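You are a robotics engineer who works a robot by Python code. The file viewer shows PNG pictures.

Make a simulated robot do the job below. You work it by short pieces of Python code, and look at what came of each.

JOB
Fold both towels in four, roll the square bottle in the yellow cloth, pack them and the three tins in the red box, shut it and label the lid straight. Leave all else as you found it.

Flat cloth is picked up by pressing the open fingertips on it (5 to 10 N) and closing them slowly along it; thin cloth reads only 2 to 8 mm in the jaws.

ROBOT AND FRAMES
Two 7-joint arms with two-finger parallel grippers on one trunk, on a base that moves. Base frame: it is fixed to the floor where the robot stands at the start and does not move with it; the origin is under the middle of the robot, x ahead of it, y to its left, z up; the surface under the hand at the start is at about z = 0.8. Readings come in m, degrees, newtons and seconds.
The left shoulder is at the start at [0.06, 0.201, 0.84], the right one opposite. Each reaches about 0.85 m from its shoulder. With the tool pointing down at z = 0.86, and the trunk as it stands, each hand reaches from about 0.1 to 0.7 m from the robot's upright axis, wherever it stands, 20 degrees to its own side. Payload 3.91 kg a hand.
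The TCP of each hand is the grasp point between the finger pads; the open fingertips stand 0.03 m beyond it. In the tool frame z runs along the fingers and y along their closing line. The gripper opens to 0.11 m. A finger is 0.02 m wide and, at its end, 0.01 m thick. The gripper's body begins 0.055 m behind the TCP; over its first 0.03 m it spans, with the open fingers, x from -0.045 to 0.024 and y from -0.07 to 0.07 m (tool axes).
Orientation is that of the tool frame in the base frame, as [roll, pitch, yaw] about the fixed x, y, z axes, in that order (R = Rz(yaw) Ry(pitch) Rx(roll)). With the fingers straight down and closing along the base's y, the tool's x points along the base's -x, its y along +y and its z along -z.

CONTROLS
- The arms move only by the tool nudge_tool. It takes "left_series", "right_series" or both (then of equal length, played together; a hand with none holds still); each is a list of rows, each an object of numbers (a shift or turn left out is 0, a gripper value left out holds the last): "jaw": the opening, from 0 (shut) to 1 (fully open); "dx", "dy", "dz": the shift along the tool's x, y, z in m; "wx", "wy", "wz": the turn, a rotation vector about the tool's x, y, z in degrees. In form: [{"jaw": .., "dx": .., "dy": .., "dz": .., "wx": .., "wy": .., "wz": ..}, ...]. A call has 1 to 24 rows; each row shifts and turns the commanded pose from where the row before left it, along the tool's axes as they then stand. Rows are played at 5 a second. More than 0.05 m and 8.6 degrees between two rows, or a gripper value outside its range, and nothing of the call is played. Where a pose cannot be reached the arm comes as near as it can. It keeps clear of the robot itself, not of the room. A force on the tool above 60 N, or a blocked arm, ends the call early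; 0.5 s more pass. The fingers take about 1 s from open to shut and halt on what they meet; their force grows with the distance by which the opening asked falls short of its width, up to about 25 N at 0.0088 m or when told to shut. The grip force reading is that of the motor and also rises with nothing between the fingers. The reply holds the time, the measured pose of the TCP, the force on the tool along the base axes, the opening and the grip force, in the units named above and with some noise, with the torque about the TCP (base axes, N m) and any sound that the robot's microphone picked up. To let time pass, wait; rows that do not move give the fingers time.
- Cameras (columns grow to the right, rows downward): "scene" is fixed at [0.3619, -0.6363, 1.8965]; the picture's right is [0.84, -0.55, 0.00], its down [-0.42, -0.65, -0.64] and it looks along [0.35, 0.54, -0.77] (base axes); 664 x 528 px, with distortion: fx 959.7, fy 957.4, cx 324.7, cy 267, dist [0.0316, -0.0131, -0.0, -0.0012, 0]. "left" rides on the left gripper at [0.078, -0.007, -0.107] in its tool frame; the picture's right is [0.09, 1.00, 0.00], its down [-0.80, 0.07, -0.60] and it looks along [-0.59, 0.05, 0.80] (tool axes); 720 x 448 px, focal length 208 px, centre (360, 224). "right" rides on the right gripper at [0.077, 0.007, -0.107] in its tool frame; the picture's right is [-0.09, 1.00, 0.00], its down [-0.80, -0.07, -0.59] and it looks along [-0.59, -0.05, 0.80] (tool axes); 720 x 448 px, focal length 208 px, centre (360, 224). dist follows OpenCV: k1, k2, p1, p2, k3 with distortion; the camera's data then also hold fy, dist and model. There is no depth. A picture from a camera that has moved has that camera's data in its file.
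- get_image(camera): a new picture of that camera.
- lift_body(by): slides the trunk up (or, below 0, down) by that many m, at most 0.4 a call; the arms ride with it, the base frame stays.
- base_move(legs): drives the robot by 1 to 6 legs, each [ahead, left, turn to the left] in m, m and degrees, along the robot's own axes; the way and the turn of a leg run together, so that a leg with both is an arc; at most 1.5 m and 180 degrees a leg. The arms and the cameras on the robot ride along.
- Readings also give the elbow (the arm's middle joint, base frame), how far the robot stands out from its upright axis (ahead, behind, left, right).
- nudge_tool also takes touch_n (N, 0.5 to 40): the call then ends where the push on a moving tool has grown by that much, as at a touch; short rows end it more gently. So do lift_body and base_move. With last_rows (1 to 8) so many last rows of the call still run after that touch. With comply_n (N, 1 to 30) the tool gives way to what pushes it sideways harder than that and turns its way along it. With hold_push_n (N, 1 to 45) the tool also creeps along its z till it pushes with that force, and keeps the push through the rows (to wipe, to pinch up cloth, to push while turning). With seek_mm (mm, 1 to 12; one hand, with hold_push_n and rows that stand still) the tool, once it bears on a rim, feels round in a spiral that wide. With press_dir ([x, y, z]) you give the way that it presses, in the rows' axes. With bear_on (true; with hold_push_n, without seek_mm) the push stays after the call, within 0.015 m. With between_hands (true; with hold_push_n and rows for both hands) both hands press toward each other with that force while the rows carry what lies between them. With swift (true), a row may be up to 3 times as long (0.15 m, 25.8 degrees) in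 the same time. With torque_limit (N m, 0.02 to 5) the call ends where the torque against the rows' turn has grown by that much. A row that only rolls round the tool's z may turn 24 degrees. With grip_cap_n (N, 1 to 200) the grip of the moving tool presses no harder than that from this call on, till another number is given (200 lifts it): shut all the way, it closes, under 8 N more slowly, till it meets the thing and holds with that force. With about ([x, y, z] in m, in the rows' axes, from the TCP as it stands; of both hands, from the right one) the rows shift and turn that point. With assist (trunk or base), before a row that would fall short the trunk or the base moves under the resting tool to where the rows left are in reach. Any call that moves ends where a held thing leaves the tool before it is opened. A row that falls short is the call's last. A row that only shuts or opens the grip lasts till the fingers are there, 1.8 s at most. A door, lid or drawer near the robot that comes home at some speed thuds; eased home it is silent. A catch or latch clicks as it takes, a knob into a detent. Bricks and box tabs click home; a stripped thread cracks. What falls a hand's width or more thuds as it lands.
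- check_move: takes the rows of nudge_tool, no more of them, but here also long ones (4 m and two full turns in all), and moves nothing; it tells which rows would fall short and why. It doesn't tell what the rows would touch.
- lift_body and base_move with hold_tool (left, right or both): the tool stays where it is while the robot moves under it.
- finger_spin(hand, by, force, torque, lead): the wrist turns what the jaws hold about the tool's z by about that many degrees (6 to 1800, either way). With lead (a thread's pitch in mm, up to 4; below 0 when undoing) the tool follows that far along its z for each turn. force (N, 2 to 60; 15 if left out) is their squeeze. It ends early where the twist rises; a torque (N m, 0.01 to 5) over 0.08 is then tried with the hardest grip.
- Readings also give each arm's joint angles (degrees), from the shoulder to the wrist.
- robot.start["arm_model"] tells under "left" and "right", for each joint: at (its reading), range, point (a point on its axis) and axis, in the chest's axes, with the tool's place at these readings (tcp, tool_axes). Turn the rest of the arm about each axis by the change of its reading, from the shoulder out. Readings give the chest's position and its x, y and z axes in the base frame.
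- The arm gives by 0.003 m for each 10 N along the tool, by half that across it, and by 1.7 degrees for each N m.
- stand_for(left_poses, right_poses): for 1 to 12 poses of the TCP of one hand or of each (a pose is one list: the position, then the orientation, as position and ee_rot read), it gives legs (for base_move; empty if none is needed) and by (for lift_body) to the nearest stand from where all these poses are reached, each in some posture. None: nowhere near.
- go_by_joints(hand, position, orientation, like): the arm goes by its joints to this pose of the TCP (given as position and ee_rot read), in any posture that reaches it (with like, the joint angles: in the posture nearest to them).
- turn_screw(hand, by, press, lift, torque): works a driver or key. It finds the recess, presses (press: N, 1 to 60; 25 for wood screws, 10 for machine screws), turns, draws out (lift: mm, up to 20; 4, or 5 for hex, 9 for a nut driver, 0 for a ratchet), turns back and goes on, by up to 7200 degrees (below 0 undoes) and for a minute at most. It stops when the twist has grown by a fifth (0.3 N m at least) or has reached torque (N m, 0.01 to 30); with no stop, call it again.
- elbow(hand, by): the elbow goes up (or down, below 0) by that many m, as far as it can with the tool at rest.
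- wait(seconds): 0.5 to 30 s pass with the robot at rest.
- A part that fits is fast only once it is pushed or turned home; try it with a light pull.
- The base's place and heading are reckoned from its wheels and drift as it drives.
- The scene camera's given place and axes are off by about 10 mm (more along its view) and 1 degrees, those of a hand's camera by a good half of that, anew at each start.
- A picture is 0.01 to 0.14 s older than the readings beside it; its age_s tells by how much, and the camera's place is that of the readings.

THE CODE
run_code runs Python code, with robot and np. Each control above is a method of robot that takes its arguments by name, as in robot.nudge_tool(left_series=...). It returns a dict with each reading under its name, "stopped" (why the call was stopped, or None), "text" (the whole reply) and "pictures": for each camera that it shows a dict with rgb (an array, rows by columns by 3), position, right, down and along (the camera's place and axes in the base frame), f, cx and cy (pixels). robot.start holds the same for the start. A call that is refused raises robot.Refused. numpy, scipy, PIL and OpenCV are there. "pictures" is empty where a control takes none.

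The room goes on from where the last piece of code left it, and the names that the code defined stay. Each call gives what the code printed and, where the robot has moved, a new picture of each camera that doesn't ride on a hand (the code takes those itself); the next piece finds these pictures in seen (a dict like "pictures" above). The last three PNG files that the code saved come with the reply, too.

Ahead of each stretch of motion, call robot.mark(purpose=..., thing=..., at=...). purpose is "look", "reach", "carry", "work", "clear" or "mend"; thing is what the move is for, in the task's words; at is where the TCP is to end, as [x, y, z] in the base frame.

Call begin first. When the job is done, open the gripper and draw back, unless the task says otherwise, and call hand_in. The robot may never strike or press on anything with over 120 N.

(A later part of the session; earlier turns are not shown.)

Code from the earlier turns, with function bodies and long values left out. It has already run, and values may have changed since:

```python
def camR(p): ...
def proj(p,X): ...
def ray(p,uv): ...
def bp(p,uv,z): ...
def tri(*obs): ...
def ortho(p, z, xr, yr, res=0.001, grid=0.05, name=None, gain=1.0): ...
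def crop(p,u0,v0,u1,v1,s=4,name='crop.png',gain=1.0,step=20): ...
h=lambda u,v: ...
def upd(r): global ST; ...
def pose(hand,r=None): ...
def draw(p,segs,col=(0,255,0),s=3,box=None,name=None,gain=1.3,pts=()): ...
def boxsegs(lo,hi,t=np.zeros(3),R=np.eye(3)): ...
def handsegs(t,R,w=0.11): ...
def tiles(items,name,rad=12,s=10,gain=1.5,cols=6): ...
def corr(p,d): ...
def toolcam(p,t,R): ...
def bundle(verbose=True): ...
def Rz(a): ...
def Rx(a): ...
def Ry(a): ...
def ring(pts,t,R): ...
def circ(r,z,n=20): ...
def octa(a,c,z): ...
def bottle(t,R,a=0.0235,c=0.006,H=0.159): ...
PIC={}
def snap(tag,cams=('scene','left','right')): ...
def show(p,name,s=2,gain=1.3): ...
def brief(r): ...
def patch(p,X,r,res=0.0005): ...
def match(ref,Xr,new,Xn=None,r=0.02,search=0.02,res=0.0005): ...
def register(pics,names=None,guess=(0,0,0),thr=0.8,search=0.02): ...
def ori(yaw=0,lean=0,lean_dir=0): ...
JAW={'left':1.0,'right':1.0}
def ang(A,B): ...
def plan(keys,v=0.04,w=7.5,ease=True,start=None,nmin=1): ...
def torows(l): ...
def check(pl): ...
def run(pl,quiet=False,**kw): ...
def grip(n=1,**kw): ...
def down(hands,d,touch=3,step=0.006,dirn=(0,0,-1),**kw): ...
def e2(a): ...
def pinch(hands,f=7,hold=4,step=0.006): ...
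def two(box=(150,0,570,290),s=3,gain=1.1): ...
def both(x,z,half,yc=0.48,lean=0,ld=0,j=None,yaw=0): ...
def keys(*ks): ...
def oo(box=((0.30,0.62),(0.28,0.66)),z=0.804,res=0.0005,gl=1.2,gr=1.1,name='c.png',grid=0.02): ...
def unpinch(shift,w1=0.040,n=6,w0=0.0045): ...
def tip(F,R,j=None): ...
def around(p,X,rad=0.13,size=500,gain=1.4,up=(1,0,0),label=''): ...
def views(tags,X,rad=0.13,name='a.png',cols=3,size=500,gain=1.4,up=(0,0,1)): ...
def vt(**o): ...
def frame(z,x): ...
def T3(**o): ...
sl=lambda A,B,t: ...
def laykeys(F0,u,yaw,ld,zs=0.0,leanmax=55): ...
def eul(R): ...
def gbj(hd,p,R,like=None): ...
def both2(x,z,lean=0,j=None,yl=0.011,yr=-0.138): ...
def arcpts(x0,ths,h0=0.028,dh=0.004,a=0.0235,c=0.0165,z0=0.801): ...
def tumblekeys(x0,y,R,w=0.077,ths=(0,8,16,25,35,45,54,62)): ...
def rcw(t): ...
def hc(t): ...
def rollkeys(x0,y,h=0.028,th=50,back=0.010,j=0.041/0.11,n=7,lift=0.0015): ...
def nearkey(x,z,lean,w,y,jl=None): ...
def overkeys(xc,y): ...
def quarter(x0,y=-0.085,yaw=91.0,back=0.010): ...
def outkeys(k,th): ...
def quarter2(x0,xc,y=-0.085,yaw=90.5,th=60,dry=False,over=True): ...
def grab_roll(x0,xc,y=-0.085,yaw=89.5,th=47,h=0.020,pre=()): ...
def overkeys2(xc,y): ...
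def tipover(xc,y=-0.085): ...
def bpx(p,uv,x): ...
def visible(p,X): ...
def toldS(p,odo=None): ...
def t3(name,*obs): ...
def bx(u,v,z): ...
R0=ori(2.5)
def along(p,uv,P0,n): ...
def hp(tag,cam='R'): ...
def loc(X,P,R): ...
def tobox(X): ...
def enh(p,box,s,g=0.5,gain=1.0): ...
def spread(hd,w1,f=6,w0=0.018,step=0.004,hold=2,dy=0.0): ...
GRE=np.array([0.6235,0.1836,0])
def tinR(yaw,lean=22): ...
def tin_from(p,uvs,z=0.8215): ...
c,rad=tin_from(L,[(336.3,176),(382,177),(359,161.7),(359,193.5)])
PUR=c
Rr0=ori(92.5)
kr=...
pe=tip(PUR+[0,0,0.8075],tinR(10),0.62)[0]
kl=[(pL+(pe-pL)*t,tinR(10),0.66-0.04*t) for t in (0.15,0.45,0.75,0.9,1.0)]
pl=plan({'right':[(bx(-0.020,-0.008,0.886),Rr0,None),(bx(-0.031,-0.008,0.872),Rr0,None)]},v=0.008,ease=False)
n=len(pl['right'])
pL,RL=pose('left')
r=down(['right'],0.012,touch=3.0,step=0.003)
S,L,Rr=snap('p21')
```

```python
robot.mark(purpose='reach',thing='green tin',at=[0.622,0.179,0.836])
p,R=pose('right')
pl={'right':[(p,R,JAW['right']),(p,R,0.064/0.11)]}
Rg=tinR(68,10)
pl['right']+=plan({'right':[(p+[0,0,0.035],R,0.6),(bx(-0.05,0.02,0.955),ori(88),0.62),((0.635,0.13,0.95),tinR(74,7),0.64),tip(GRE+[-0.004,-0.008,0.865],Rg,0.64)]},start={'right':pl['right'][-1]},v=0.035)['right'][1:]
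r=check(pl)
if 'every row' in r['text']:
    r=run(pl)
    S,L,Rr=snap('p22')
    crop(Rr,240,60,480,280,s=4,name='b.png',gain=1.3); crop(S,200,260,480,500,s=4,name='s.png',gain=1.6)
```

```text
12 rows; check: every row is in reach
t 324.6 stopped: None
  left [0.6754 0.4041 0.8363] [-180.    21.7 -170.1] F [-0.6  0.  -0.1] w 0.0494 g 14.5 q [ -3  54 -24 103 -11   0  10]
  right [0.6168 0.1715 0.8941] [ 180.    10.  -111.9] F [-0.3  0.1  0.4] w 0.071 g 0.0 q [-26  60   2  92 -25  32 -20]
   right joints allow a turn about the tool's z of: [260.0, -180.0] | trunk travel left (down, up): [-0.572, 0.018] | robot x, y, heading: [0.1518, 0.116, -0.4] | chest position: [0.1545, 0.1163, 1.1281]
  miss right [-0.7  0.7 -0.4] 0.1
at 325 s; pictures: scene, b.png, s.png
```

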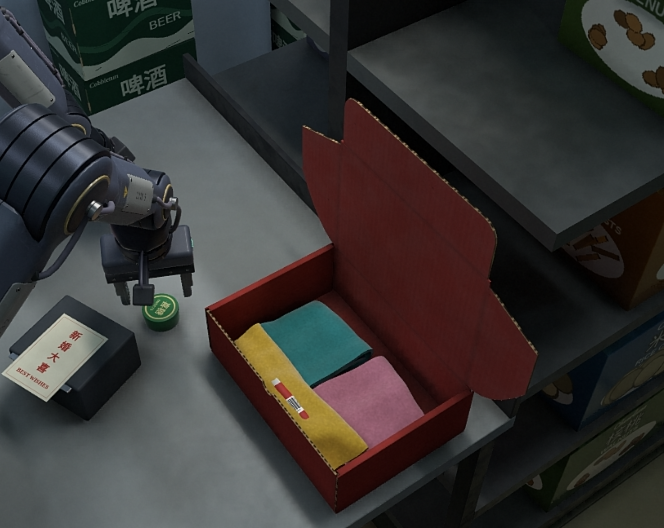

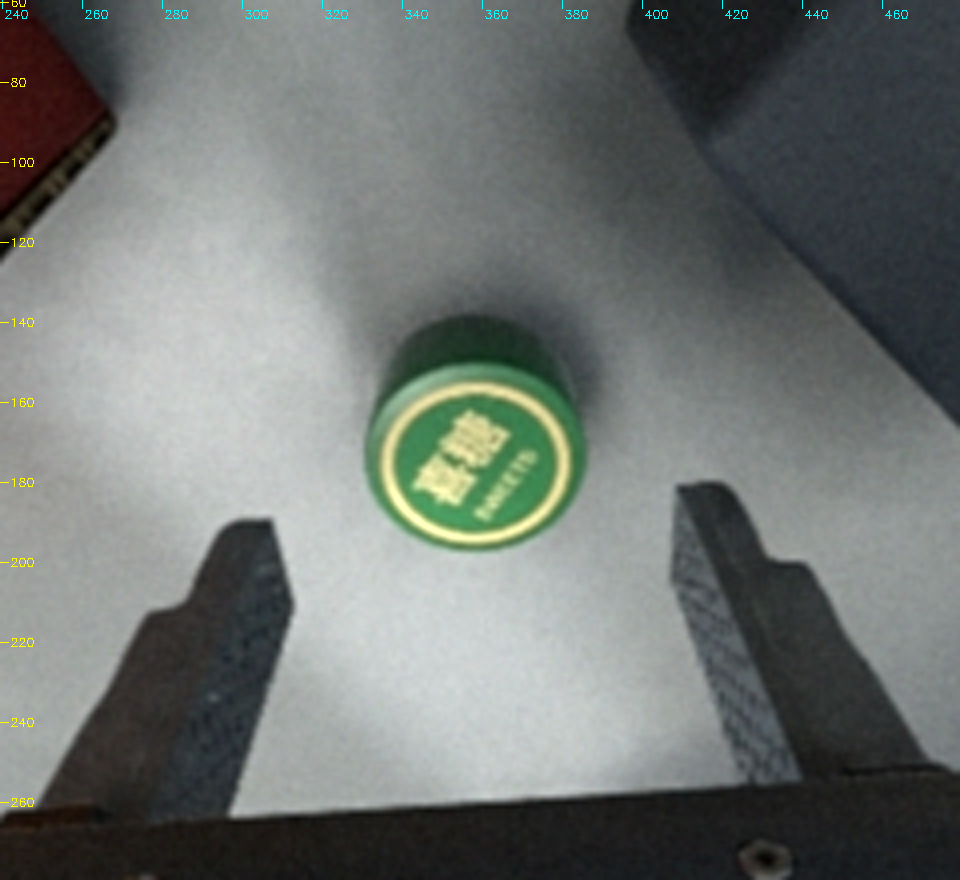

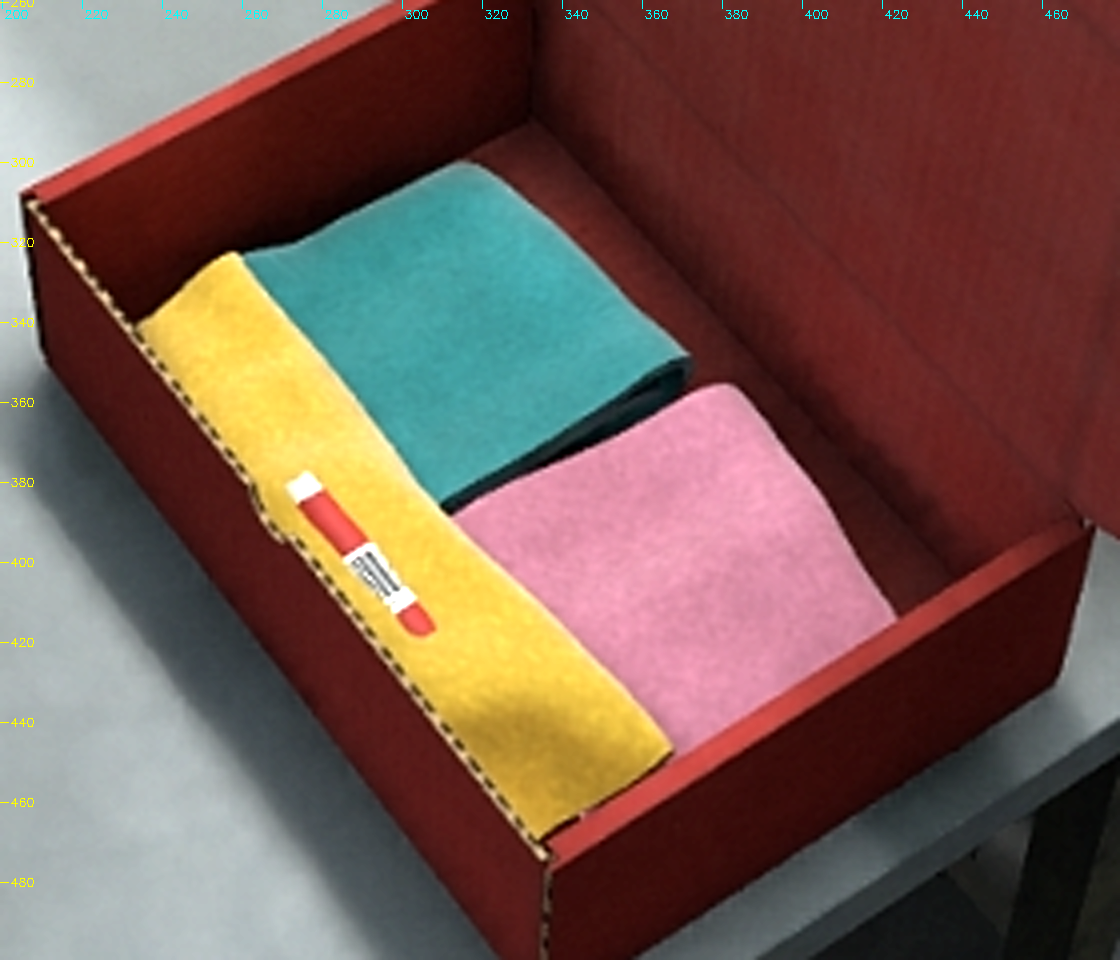

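```python
St=toldS(S)
for uv in [(274,380),(306,417),(272,382),(278,378)]:
    print(uv,[tobox(bp(St,np.array(uv,float),z)) for z in (0.85,0.86,0.87)])
for n,uv,z in [('FL',(204.8,307.5),0.892),('FR',(336,475.5),0.891),('BR',(473,391.5),0.891),('teal back R',(372,348.5),0.825),('teal back L',(316,300),0.825),('pink back L',(381,355),0.822),('roll end L',(258,322.5),0.835),('roll end R',(367,447),0.835)]: print(n,tobox(bp(St,np.array(uv,float),z)))
c,rad=tin_from(Rr,[(335.5,175),(381,175),(359,156),(358,194.5)]); print(c,rad); GRE=c
show(Rr,'b.png',s=2,gain=1.4); crop(S,220,310,380,480,s=7,name='s.png',gain=1.6)
```

```text
(274, 380) [array([-0.0763,  0.0264,  0.85  ]), array([-0.0797,  0.0207,  0.86  ]), array([-0.0831,  0.015 ,  0.87  ])]
(306, 417) [array([-0.0738, -0.0428,  0.85  ]), array([-0.0772, -0.0478,  0.86  ]), array([-0.0807, -0.0528,  0.87  ])]
(272, 382) [array([-0.0801,  0.0253,  0.85  ]), array([-0.0834,  0.0196,  0.86  ]), array([-0.0868,  0.0139,  0.87  ])]
(278, 378) [array([-0.0703,  0.026 ,  0.85  ]), array([-0.0738,  0.0203,  0.86  ]), array([-0.0772,  0.0146,  0.87  ])]
FL [-0.1025  0.1494  0.892 ]
FR [-0.1038 -0.1474  0.891 ]
BR [ 0.1014 -0.1512  0.891 ]
teal back R [0.0693 0.0071 0.825 ]
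teal back L [0.055  0.1193 0.825 ]
pink back L [ 0.0742 -0.0069  0.822 ]
roll end L [-0.0374  0.1261  0.835 ]
roll end R [-0.031  -0.1142  0.835 ]
[0.6242 0.1884 0.    ] 0.020860041238379232
at 325 s; pictures: b.png, s.png
```

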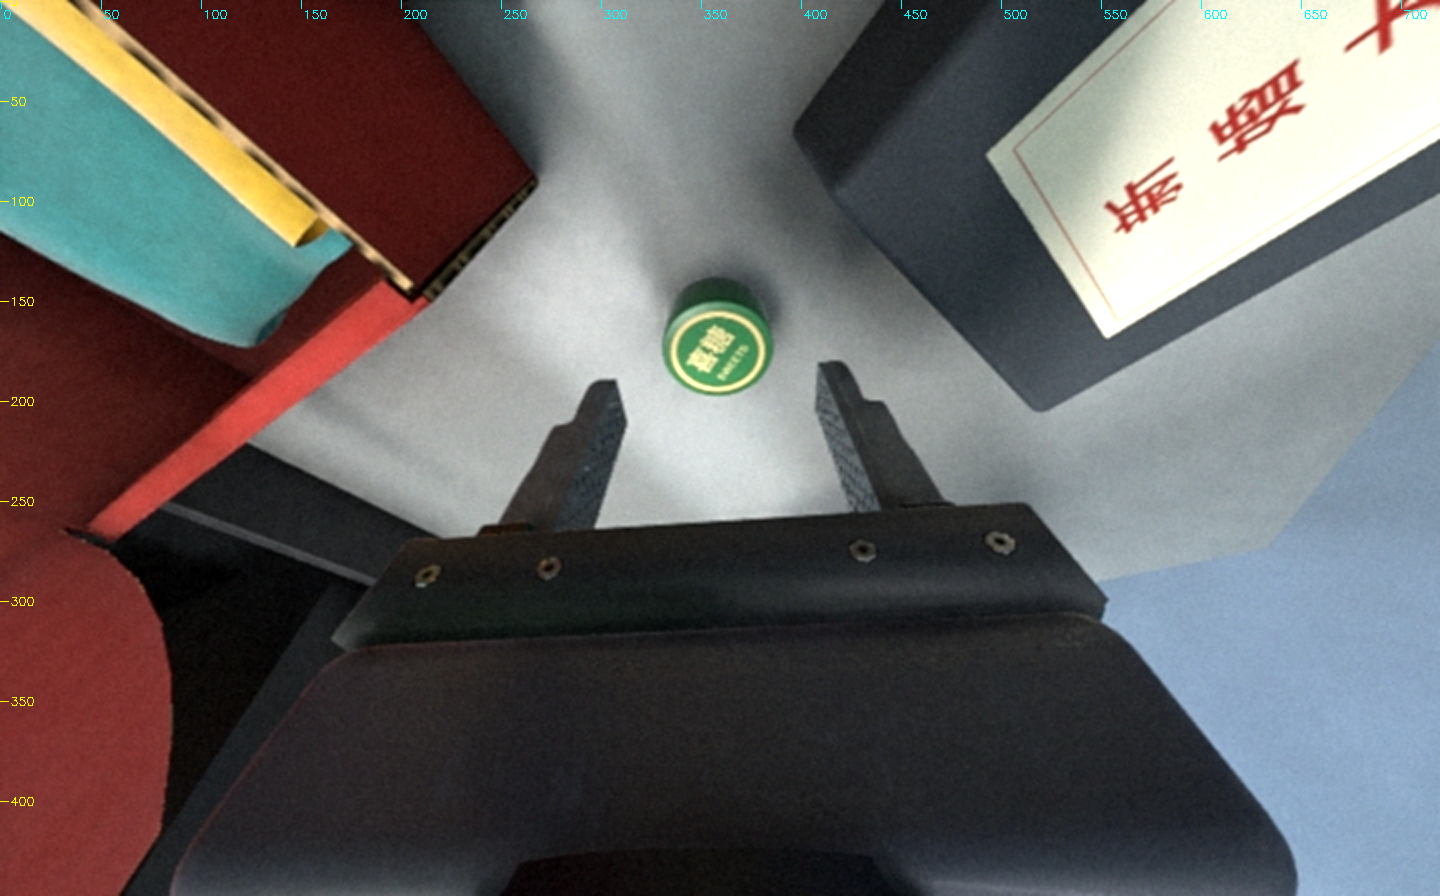

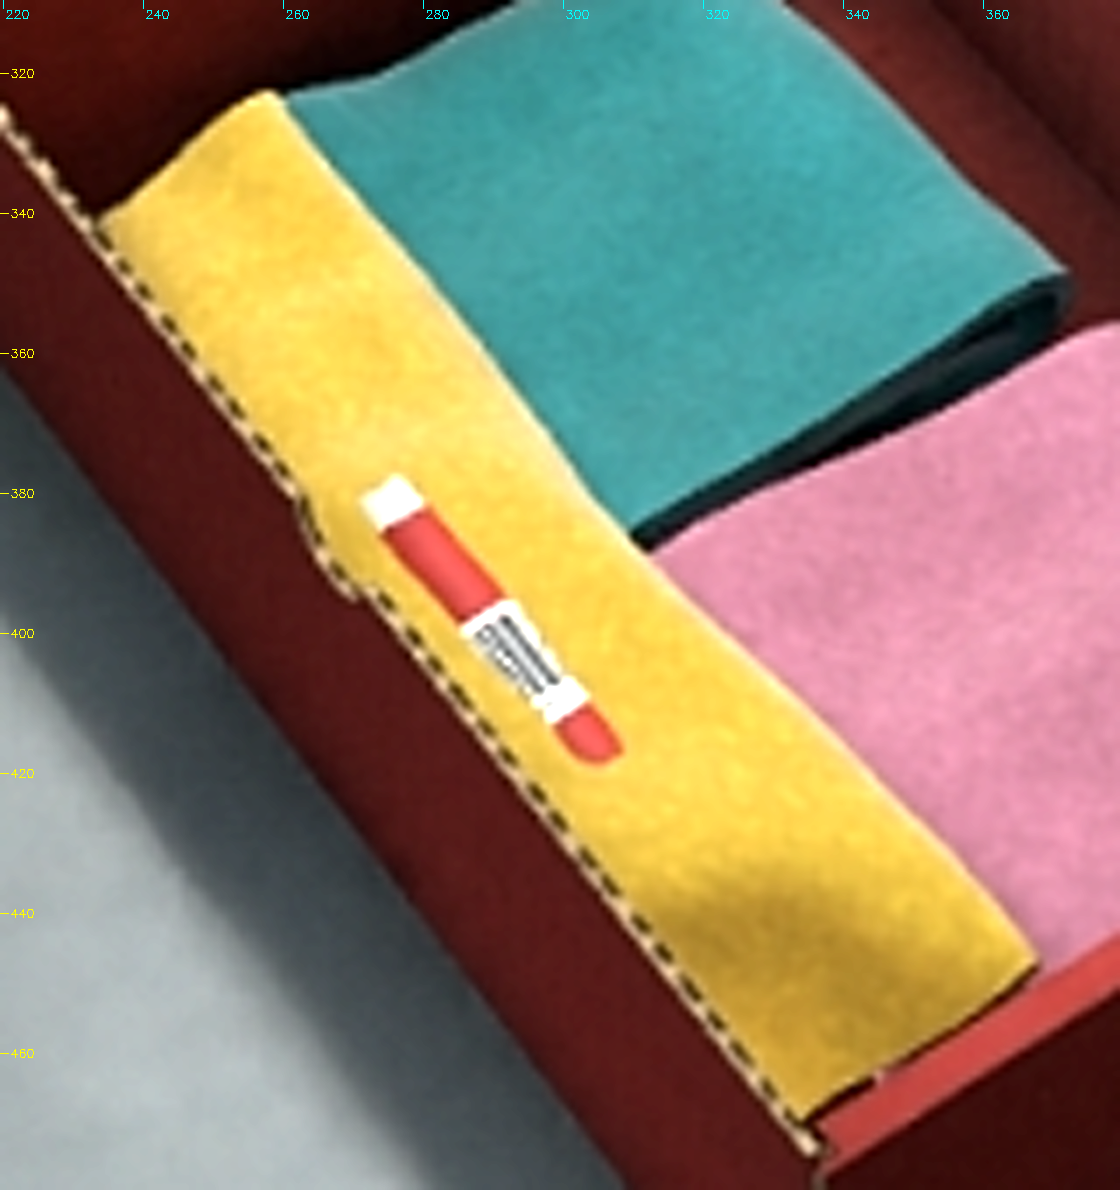

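```python
GRE=np.array([0.624,0.187,0])
robot.mark(purpose='reach',thing='green tin',at=[0.622,0.182,0.836])
pl=plan({'right':[tip(GRE+[0,0,0.8065],Rg,0.62)]},v=0.022)
p,R,_=pl['right'][-1]; pl['right']+=[(p,R,0.044/0.11)]
r=run(pl)
if not r['stopped'] and r['right_grasp_force']>6:
    robot.mark(purpose='carry',thing='green tin',at=list(bx(0.02,-0.08,0.855).round(3)))
    Rg2=tinR(2.5,10)
    kr=[tip(GRE+[0.003,-0.003,0.865],Rg,None),tip((0.66,0.12,0.935),tinR(52,10),None),tip(bx(0.0,-0.03,0.93),tinR(12,10),None),tip(bx(0.023,-0.078,0.875),Rg2,None),tip(bx(0.025,-0.080,0.836),Rg2,None)]
    pl=plan({'right':kr},v=0.038)
    r=check(pl)
    if 'every row' in r['text']:
        r=run(pl,quiet=True)
        if not r['stopped']: r=down(['right'],0.016,touch=2.0,step=0.004)
        else: brief(r)
S,L,Rr=snap('p23')
show(Rr,'b.png',s=2,gain=1.5); crop(S,200,260,480,500,s=4,name='s.png',gain=1.6)
```

```text
t 326.8 stopped: None
  left [0.6755 0.4042 0.8363] [-179.9   21.7 -170.1] F [-0.5 -0.1  0. ] w 0.0494 g 14.1 q [ -3  54 -24 103 -11   0  10]
  right [0.6226 0.1819 0.836 ] [ 179.8    9.7 -111.9] F [-0.5  0.2  0.4] w 0.0498 g 14.7 q [-26  69   0  88 -26  27 -20]
   right joints allow a turn about the tool's z of: [260.0, -180.0] | trunk travel left (down, up): [-0.572, 0.018] | robot x, y, heading: [0.1518, 0.116, -0.4] | chest position: [0.1545, 0.1165, 1.1281]
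  miss right [ 0.6 -0.3 -0. ] 0.4
14 rows; check: every row is in reach
t 331.2 stopped: stopped in row 4 (right hand): the force on the tool changed by as much as was asked; the commanded pose now lies on the row's line, as far along as the tool got
  left [0.6753 0.404  0.8363] [-180.    21.7 -170.1] F [-0.1 -0.3  0. ] w 0.0494 g 13.9 q [ -3  54 -24 103 -11  -1  10]
  right [ 0.7869 -0.1262  0.8595] [-179.9   10.2 -177.5] F [ 0.2 -0.1  1.9] w 0.0498 g 14.7 q [ -1  64 -13  67 -11  38  -1]
   right joints allow a turn about the tool's z of: [210.0, -200.0] | trunk travel left (down, up): [-0.572, 0.018] | robot x, y, heading: [0.1518, 0.116, -0.4] | chest position: [0.1548, 0.1157, 1.1281] | stopped in row 4 (right hand): the force on the tool changed by as much as was asked; the commanded pose now lies on the row's line, as far along as the tool got
  miss right [ 0.   0.  11.3] 0.0
at 331 s; pictures: scene, b.png, s.png
```

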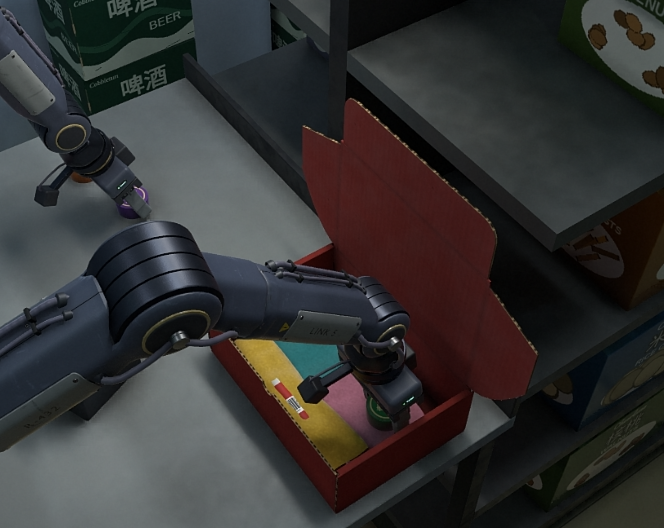

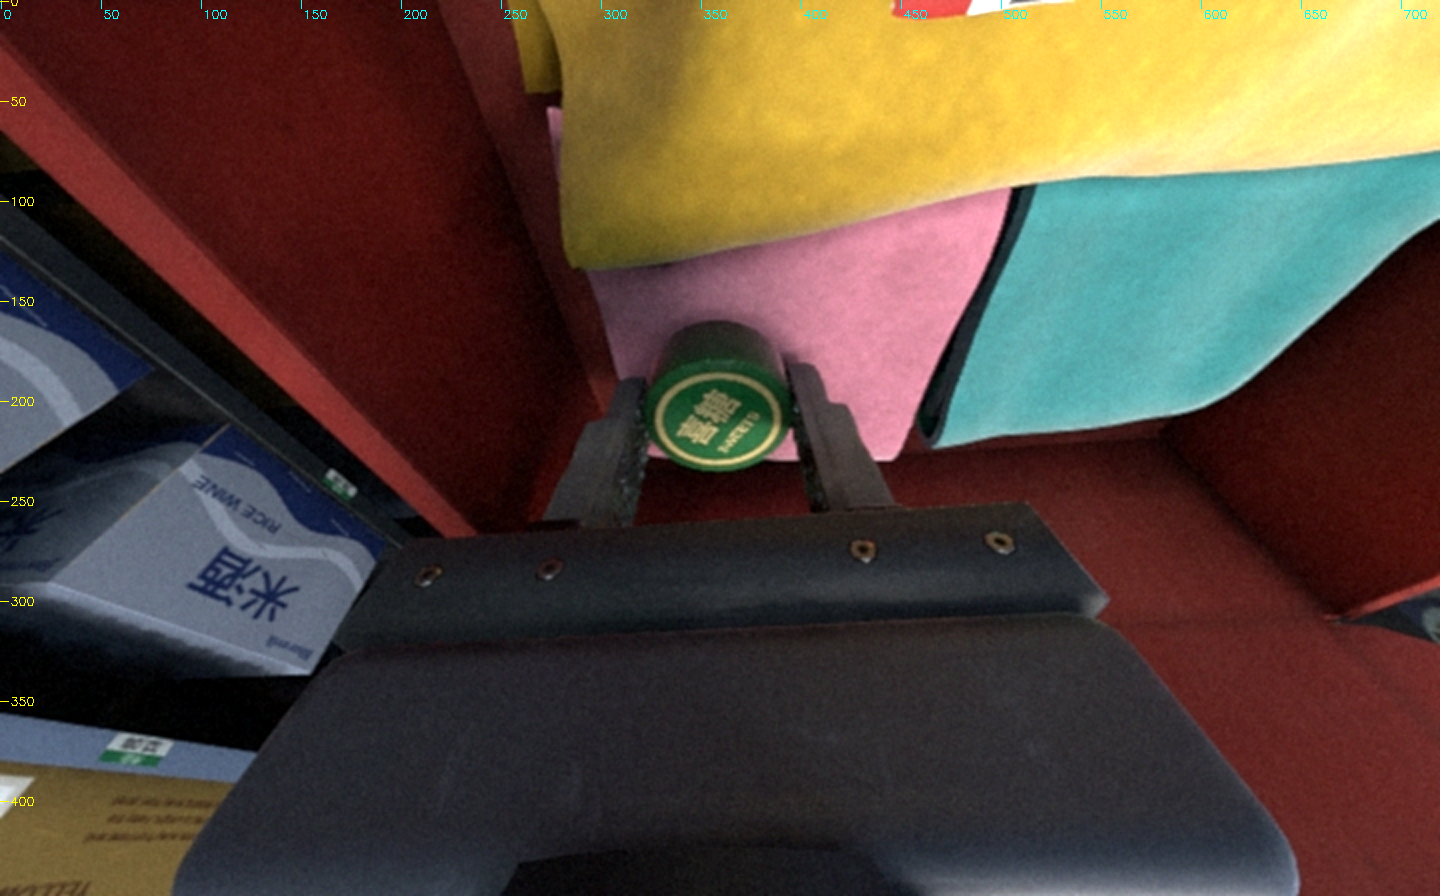

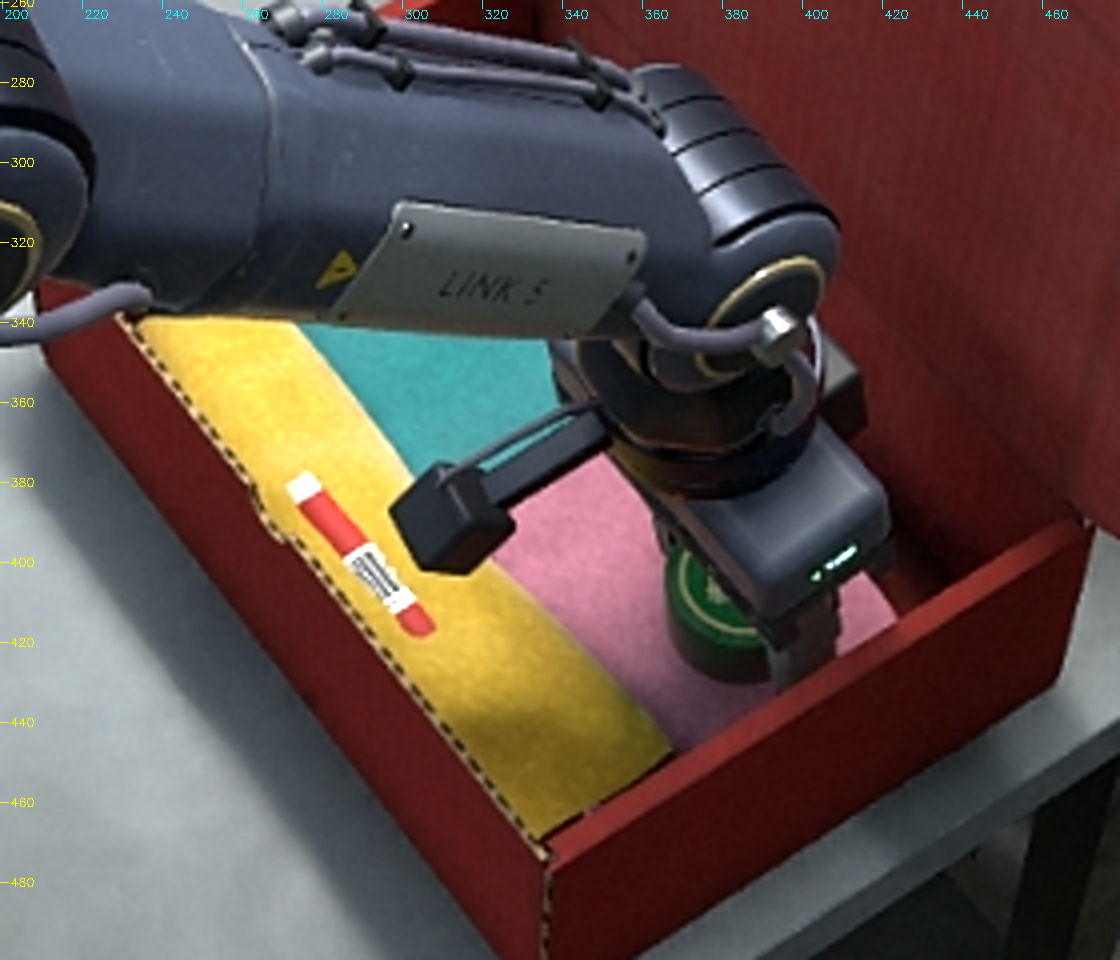

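```python
St=toldS(S); S22=toldS(PIC['p22S'])
for n,ur,us in [('teal back R',(468,222),(372,348.5)),('pink back L',(446,229),(381,355.5)),('roll end R',(287,133),(367,447))]:
    X,e=tri((Rr,np.array(ur,float)),(S22,np.array(us,float))); print(n,tobox(X),np.round(e,1).tolist())
for n,uv,z in [('teal back L',(600,203),0.828),('teal side',(700,118),0.825),('BL floor',(581,218),0.803),('pink R',(300,152),0.82),('pink FR',(273,54),0.82),('roll back edge',(510,93),0.835),('roll back edge',(700,78),0.835),('chamfer',(470,7),0.86)]: print(n,tobox(bp(Rr,np.array(uv,float),z)))
for uv in [(423,414),(405,380)]: print('pink back R',tobox(bp(S22,np.array(uv,float),0.822)))
ortho(S22,0.822,(0.65,0.89),(-0.21,0.12),0.0003,0.02,name='a.png',gain=1.8); None
```

```text
teal back R [0.0717 0.0125 0.8199] [[-2.9, -0.2], [-1.2, -1.3]]
pink back L [ 0.0723 -0.0078  0.8258] [[-1.8, -0.4], [-0.6, -1.0]]
roll end R [-0.0303 -0.1145  0.8361] [[-0.5, -2.1], [0.6, -0.6]]
teal back L [0.0514 0.1083 0.828 ]
teal side [-0.0104  0.1211  0.825 ]
BL floor [0.0977 0.1417 0.803 ]
pink R [-0.0096 -0.1165  0.82  ]
pink FR [-0.0603 -0.1142  0.82  ]
roll back edge [-0.0373 -0.0015  0.835 ]
roll back edge [-0.0354  0.0852  0.835 ]
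chamfer [-0.07   -0.0391  0.86  ]
pink back R [ 0.0623 -0.1116  0.822 ]
pink back R [ 0.0758 -0.0572  0.822 ]
at 331 s; pictures: a.png
```

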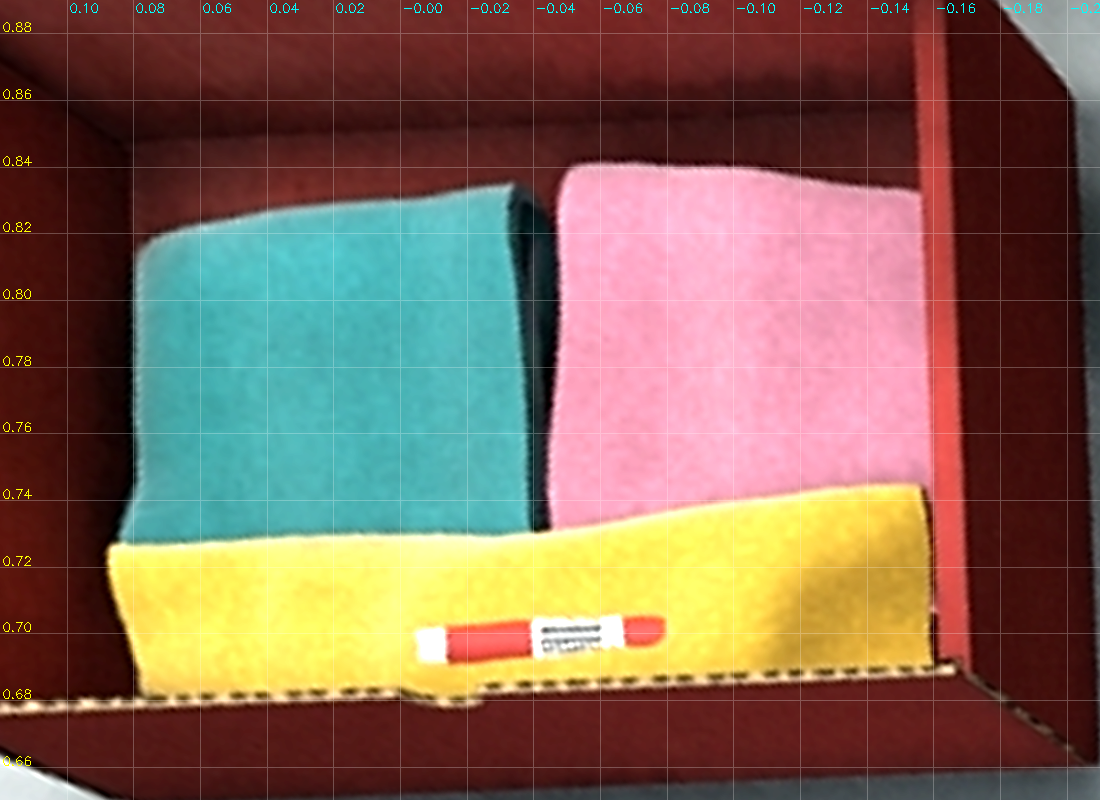

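```python
robot.mark(purpose='mend',thing='towels',at=list(bx(0.012,0.002,0.848).round(3)))
p,R=pose('right')
pl={'right':[(p,R,JAW['right']),(p,R,0.064/0.11)]}
pl['right']+=plan({'right':[(p+[-0.003,0,0.028],R,0.62),tip(bx(-0.005,-0.03,0.866),tinR(2.5,5),0.9),tip(bx(-0.014,0.003,0.85),R0,1.0),tip(bx(-0.014,0.004,0.825),R0,1.0)]},start={'right':pl['right'][-1]},v=0.025)['right'][1:]
r=run(pl)
if not r['stopped']:
    rows=[{'jaw':1.0}]*3+[{'dx':-0.0042}]*6
    r=upd(robot.nudge_tool(right_series=rows,hold_push_n=4.5)); brief(r)
S,L,Rr=snap('p24')
show(Rr,'b.png',s=2,gain=1.5); crop(S,200,260,480,500,s=4,name='s.png',gain=1.6)
```

```text
t 333.7 stopped: None
  left [0.6753 0.4041 0.8364] [-180.    21.7 -170.1] F [-0.3 -0.1 -0.8] w 0.0494 g 14.2 q [ -3  54 -24 103 -11  -1  10]
  right [ 0.7494 -0.0422  0.8549] [ 179.9    0.2 -177.6] F [-0.1  0.2  0.8] w 0.1098 g 0.0 q [ -9  67 -14  68 -10  48   8]
   right joints allow a turn about the tool's z of: [200.0, -200.0] | trunk travel left (down, up): [-0.572, 0.018] | robot x, y, heading: [0.1518, 0.116, -0.4] | chest position: [0.1549, 0.1159, 1.1281]
  miss right [-0.9  0.4 -0.1] 0.2
t 335.9 stopped: None
  left [0.6752 0.4042 0.8363] [-180.    21.7 -170.1] F [-0.3 -0.1 -0.9] w 0.0494 g 13.9 q [ -3  54 -24 103 -11  -1  10]
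  right [ 0.775  -0.0415  0.8498] [ 179.7   -0.3 -177.6] F [-2.4  0.1  3.5] w 0.1098 g 0.0 q [ -8  71 -13  58  -9  53   7]
   right joints allow a turn about the tool's z of: [190.0, -200.0] | trunk travel left (down, up): [-0.572, 0.018] | robot x, y, heading: [0.1518, 0.116, -0.4] | chest position: [0.1545, 0.116, 1.1281]
at 336 s; pictures: scene, b.png, s.png
```

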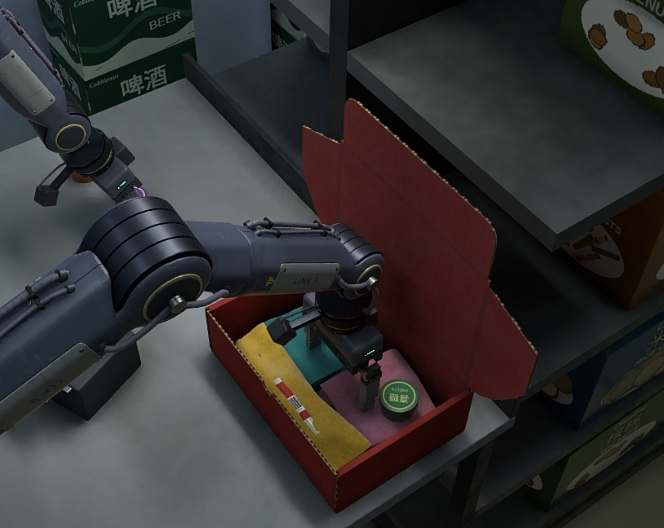

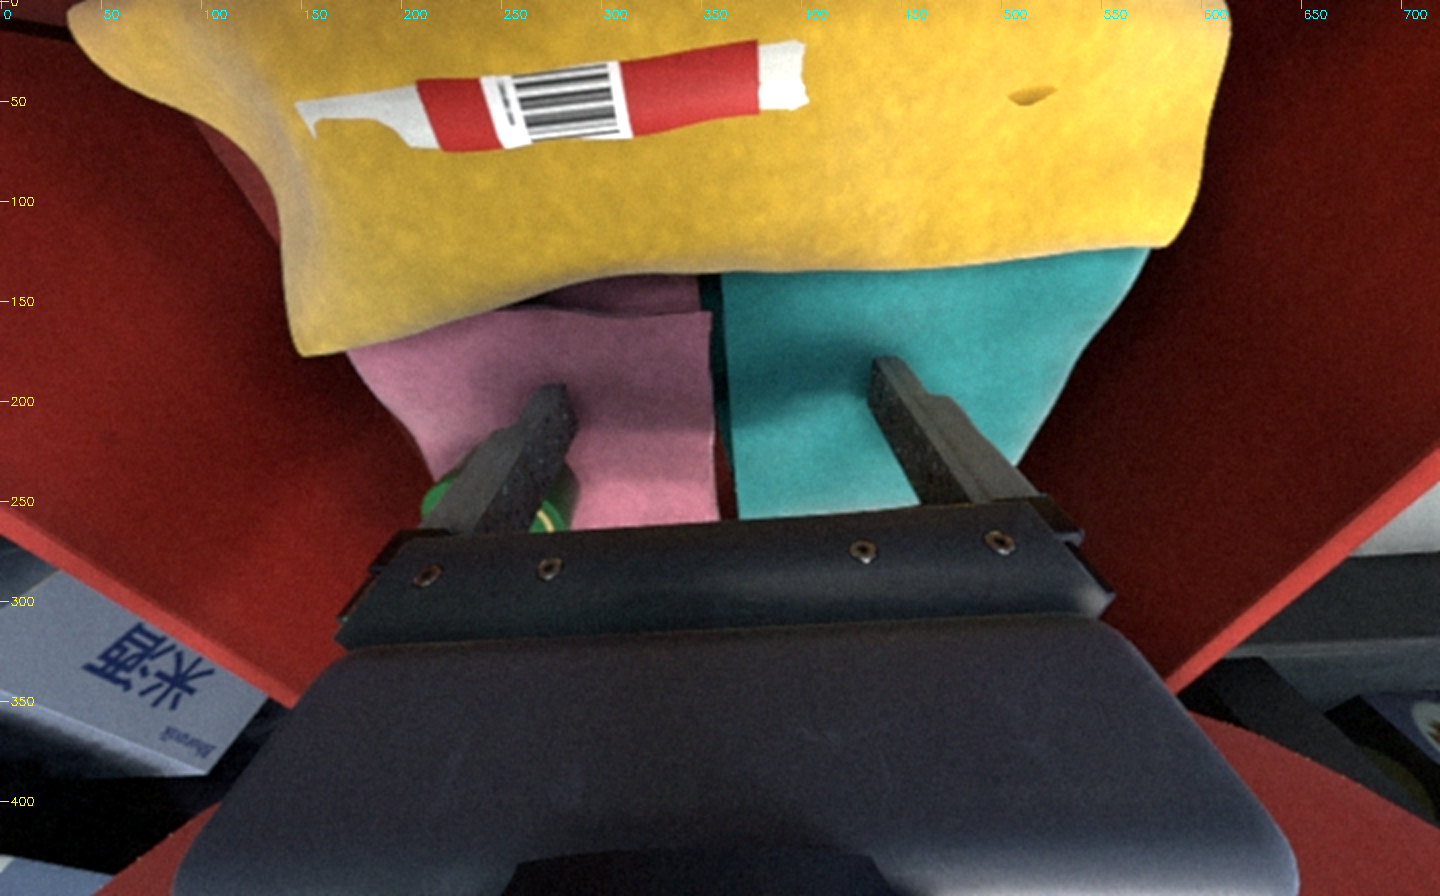

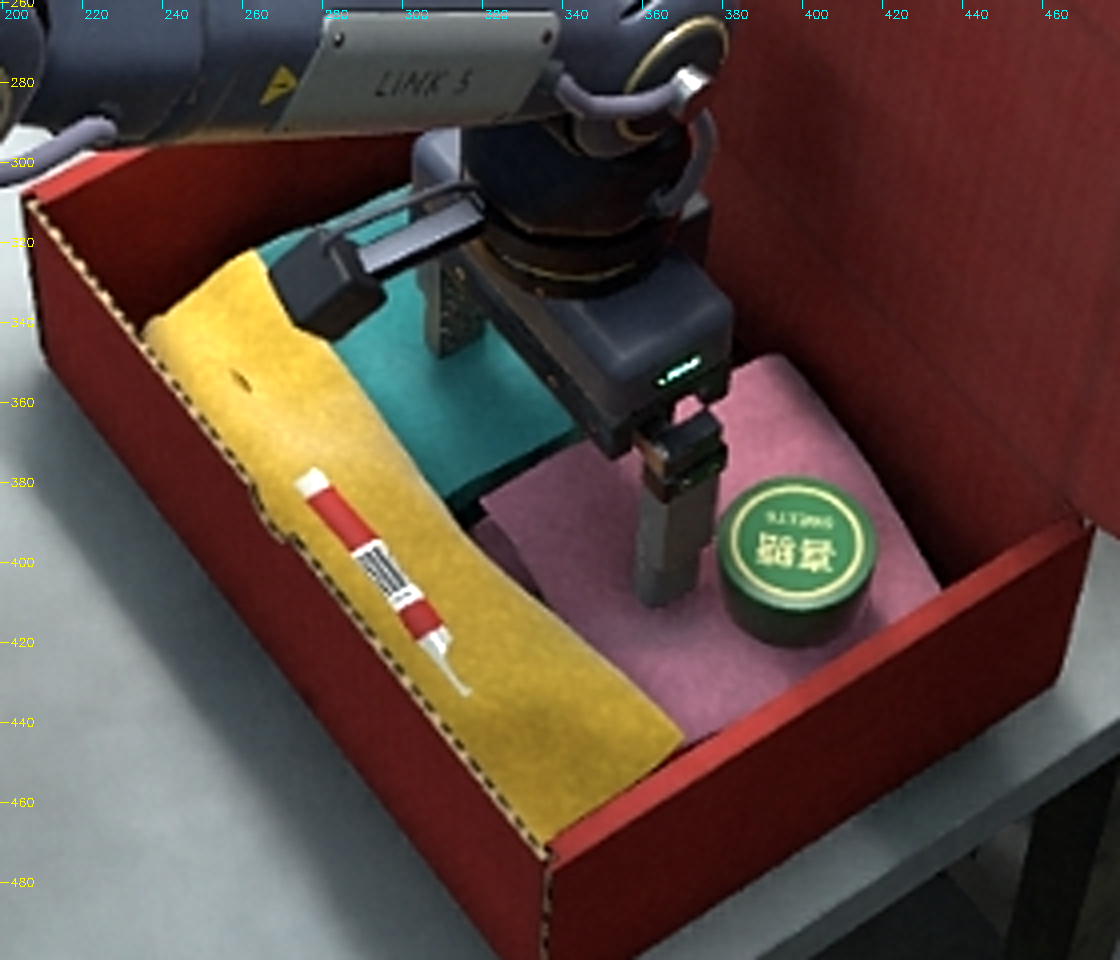

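```python
St=toldS(S)
for n,ur,us in [('near',(379,20),(275.7,383.5)),('far',(380,56),(281.7,380)),('near2',(207,40),(303,420)),('far2',(219,74),(310,415.5)),('pink top corner',(354,156),(319.5,384.5))]:
    X,e=tri((Rr,np.array(ur,float)),(St,np.array(us,float))); print(n,tobox(X),np.round(e,1).tolist())
for uv in [(262,380),(274,394),(240,350),(300,427)]: print('wall top',tobox(bp(St,np.array(uv,float),0.891)))
crop(S,255,365,330,440,s=12,name='s.png',gain=1.4,step=5)
```

```text
near [-0.0781  0.0201  0.8513] [[-0.6, 0.9], [-0.3, -0.0]]
far [-0.0683  0.0204  0.8504] [[0.0, -0.0], [-0.0, 0.0]]
near2 [-0.0791 -0.0442  0.8498] [[-0.0, -0.6], [0.1, -0.0]]
far2 [-0.0687 -0.0443  0.8509] [[0.0, -0.3], [0.1, -0.0]]
pink top corner [-0.0195  0.0043  0.8176] [[0.0, -0.3], [0.1, -0.1]]
wall top [-0.1024  0.0116  0.891 ]
wall top [-0.1014 -0.014   0.891 ]
wall top [-0.1006  0.0657  0.891 ]
wall top [-0.1016 -0.0707  0.891 ]
at 336 s; pictures: s.png
```

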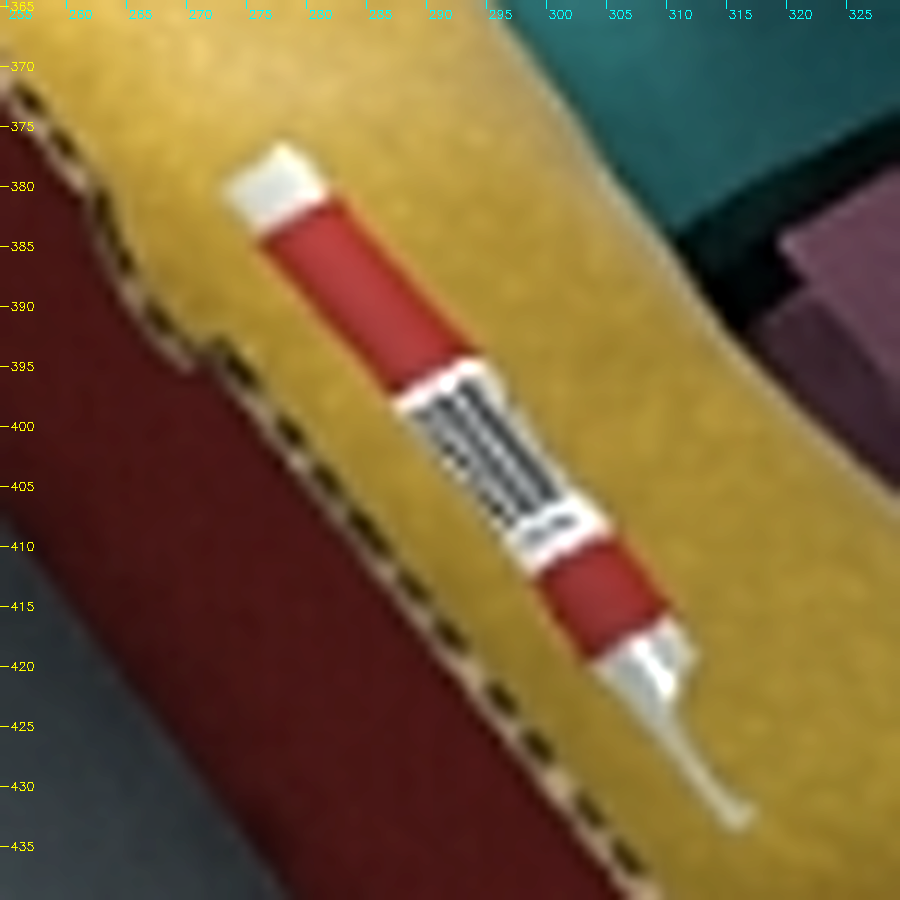

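```python
robot.mark(purpose='mend',thing='square bottle in the yellow cloth',at=list(bx(-0.06,-0.016,0.881).round(3)))
pl=plan({'right':[tip(bx(0.008,0.003,0.845),R0,0.97),tip(bx(-0.03,-0.006,0.872),R0,0.6),tip(bx(-0.076,-0.015,0.868),R0,0.45),tip(bx(-0.080,-0.016,0.855),R0,0.45)]},v=0.025)
r=run(pl)
if not r['stopped']:
    rows=[{'jaw':0.45}]*4+[{'dx':-0.003}]*7
    r=upd(robot.nudge_tool(right_series=rows,hold_push_n=6.5)); brief(r)
S,L,Rr=snap('p25')
show(Rr,'b.png',s=2,gain=1.5); crop(S,200,260,480,500,s=4,name='s.png',gain=1.6)
```

```text
t 338.2 stopped: None
  left [0.6752 0.4041 0.8363] [-180.    21.7 -170.1] F [ 0.   0.1 -0.6] w 0.0494 g 13.7 q [ -3  54 -24 103 -11  -1  10]
  right [ 0.6851 -0.0656  0.8835] [ 179.9    0.1 -177.6] F [-0.3  0.3  1.6] w 0.0496 g 0.0 q [-11  55 -16  87 -11  40   8]
   right joints allow a turn about the tool's z of: [210.0, -210.0] | trunk travel left (down, up): [-0.572, 0.018] | robot x, y, heading: [0.1518, 0.116, -0.4] | chest position: [0.1546, 0.1159, 1.1281]
  miss right [-0.2 -0.1 -1.5] 0.2
t 340.7 stopped: None
  left [0.6752 0.4042 0.8363] [-180.    21.7 -170.1] F [-0.2  0.2 -0.7] w 0.0494 g 14.0 q [ -3  54 -24 103 -11   0  10]
  right [ 0.7058 -0.0643  0.8836] [-179.9   -0.1 -177.7] F [-1.7  0.   7.9] w 0.0496 g 0.0 q [-10  58 -15  81 -11  44   8]
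   right joints allow a turn about the tool's z of: [210.0, -210.0] | trunk travel left (down, up): [-0.572, 0.018] | robot x, y, heading: [0.1518, 0.116, -0.4] | chest position: [0.1542, 0.116, 1.1281]
at 341 s; pictures: scene, b.png, s.png
```

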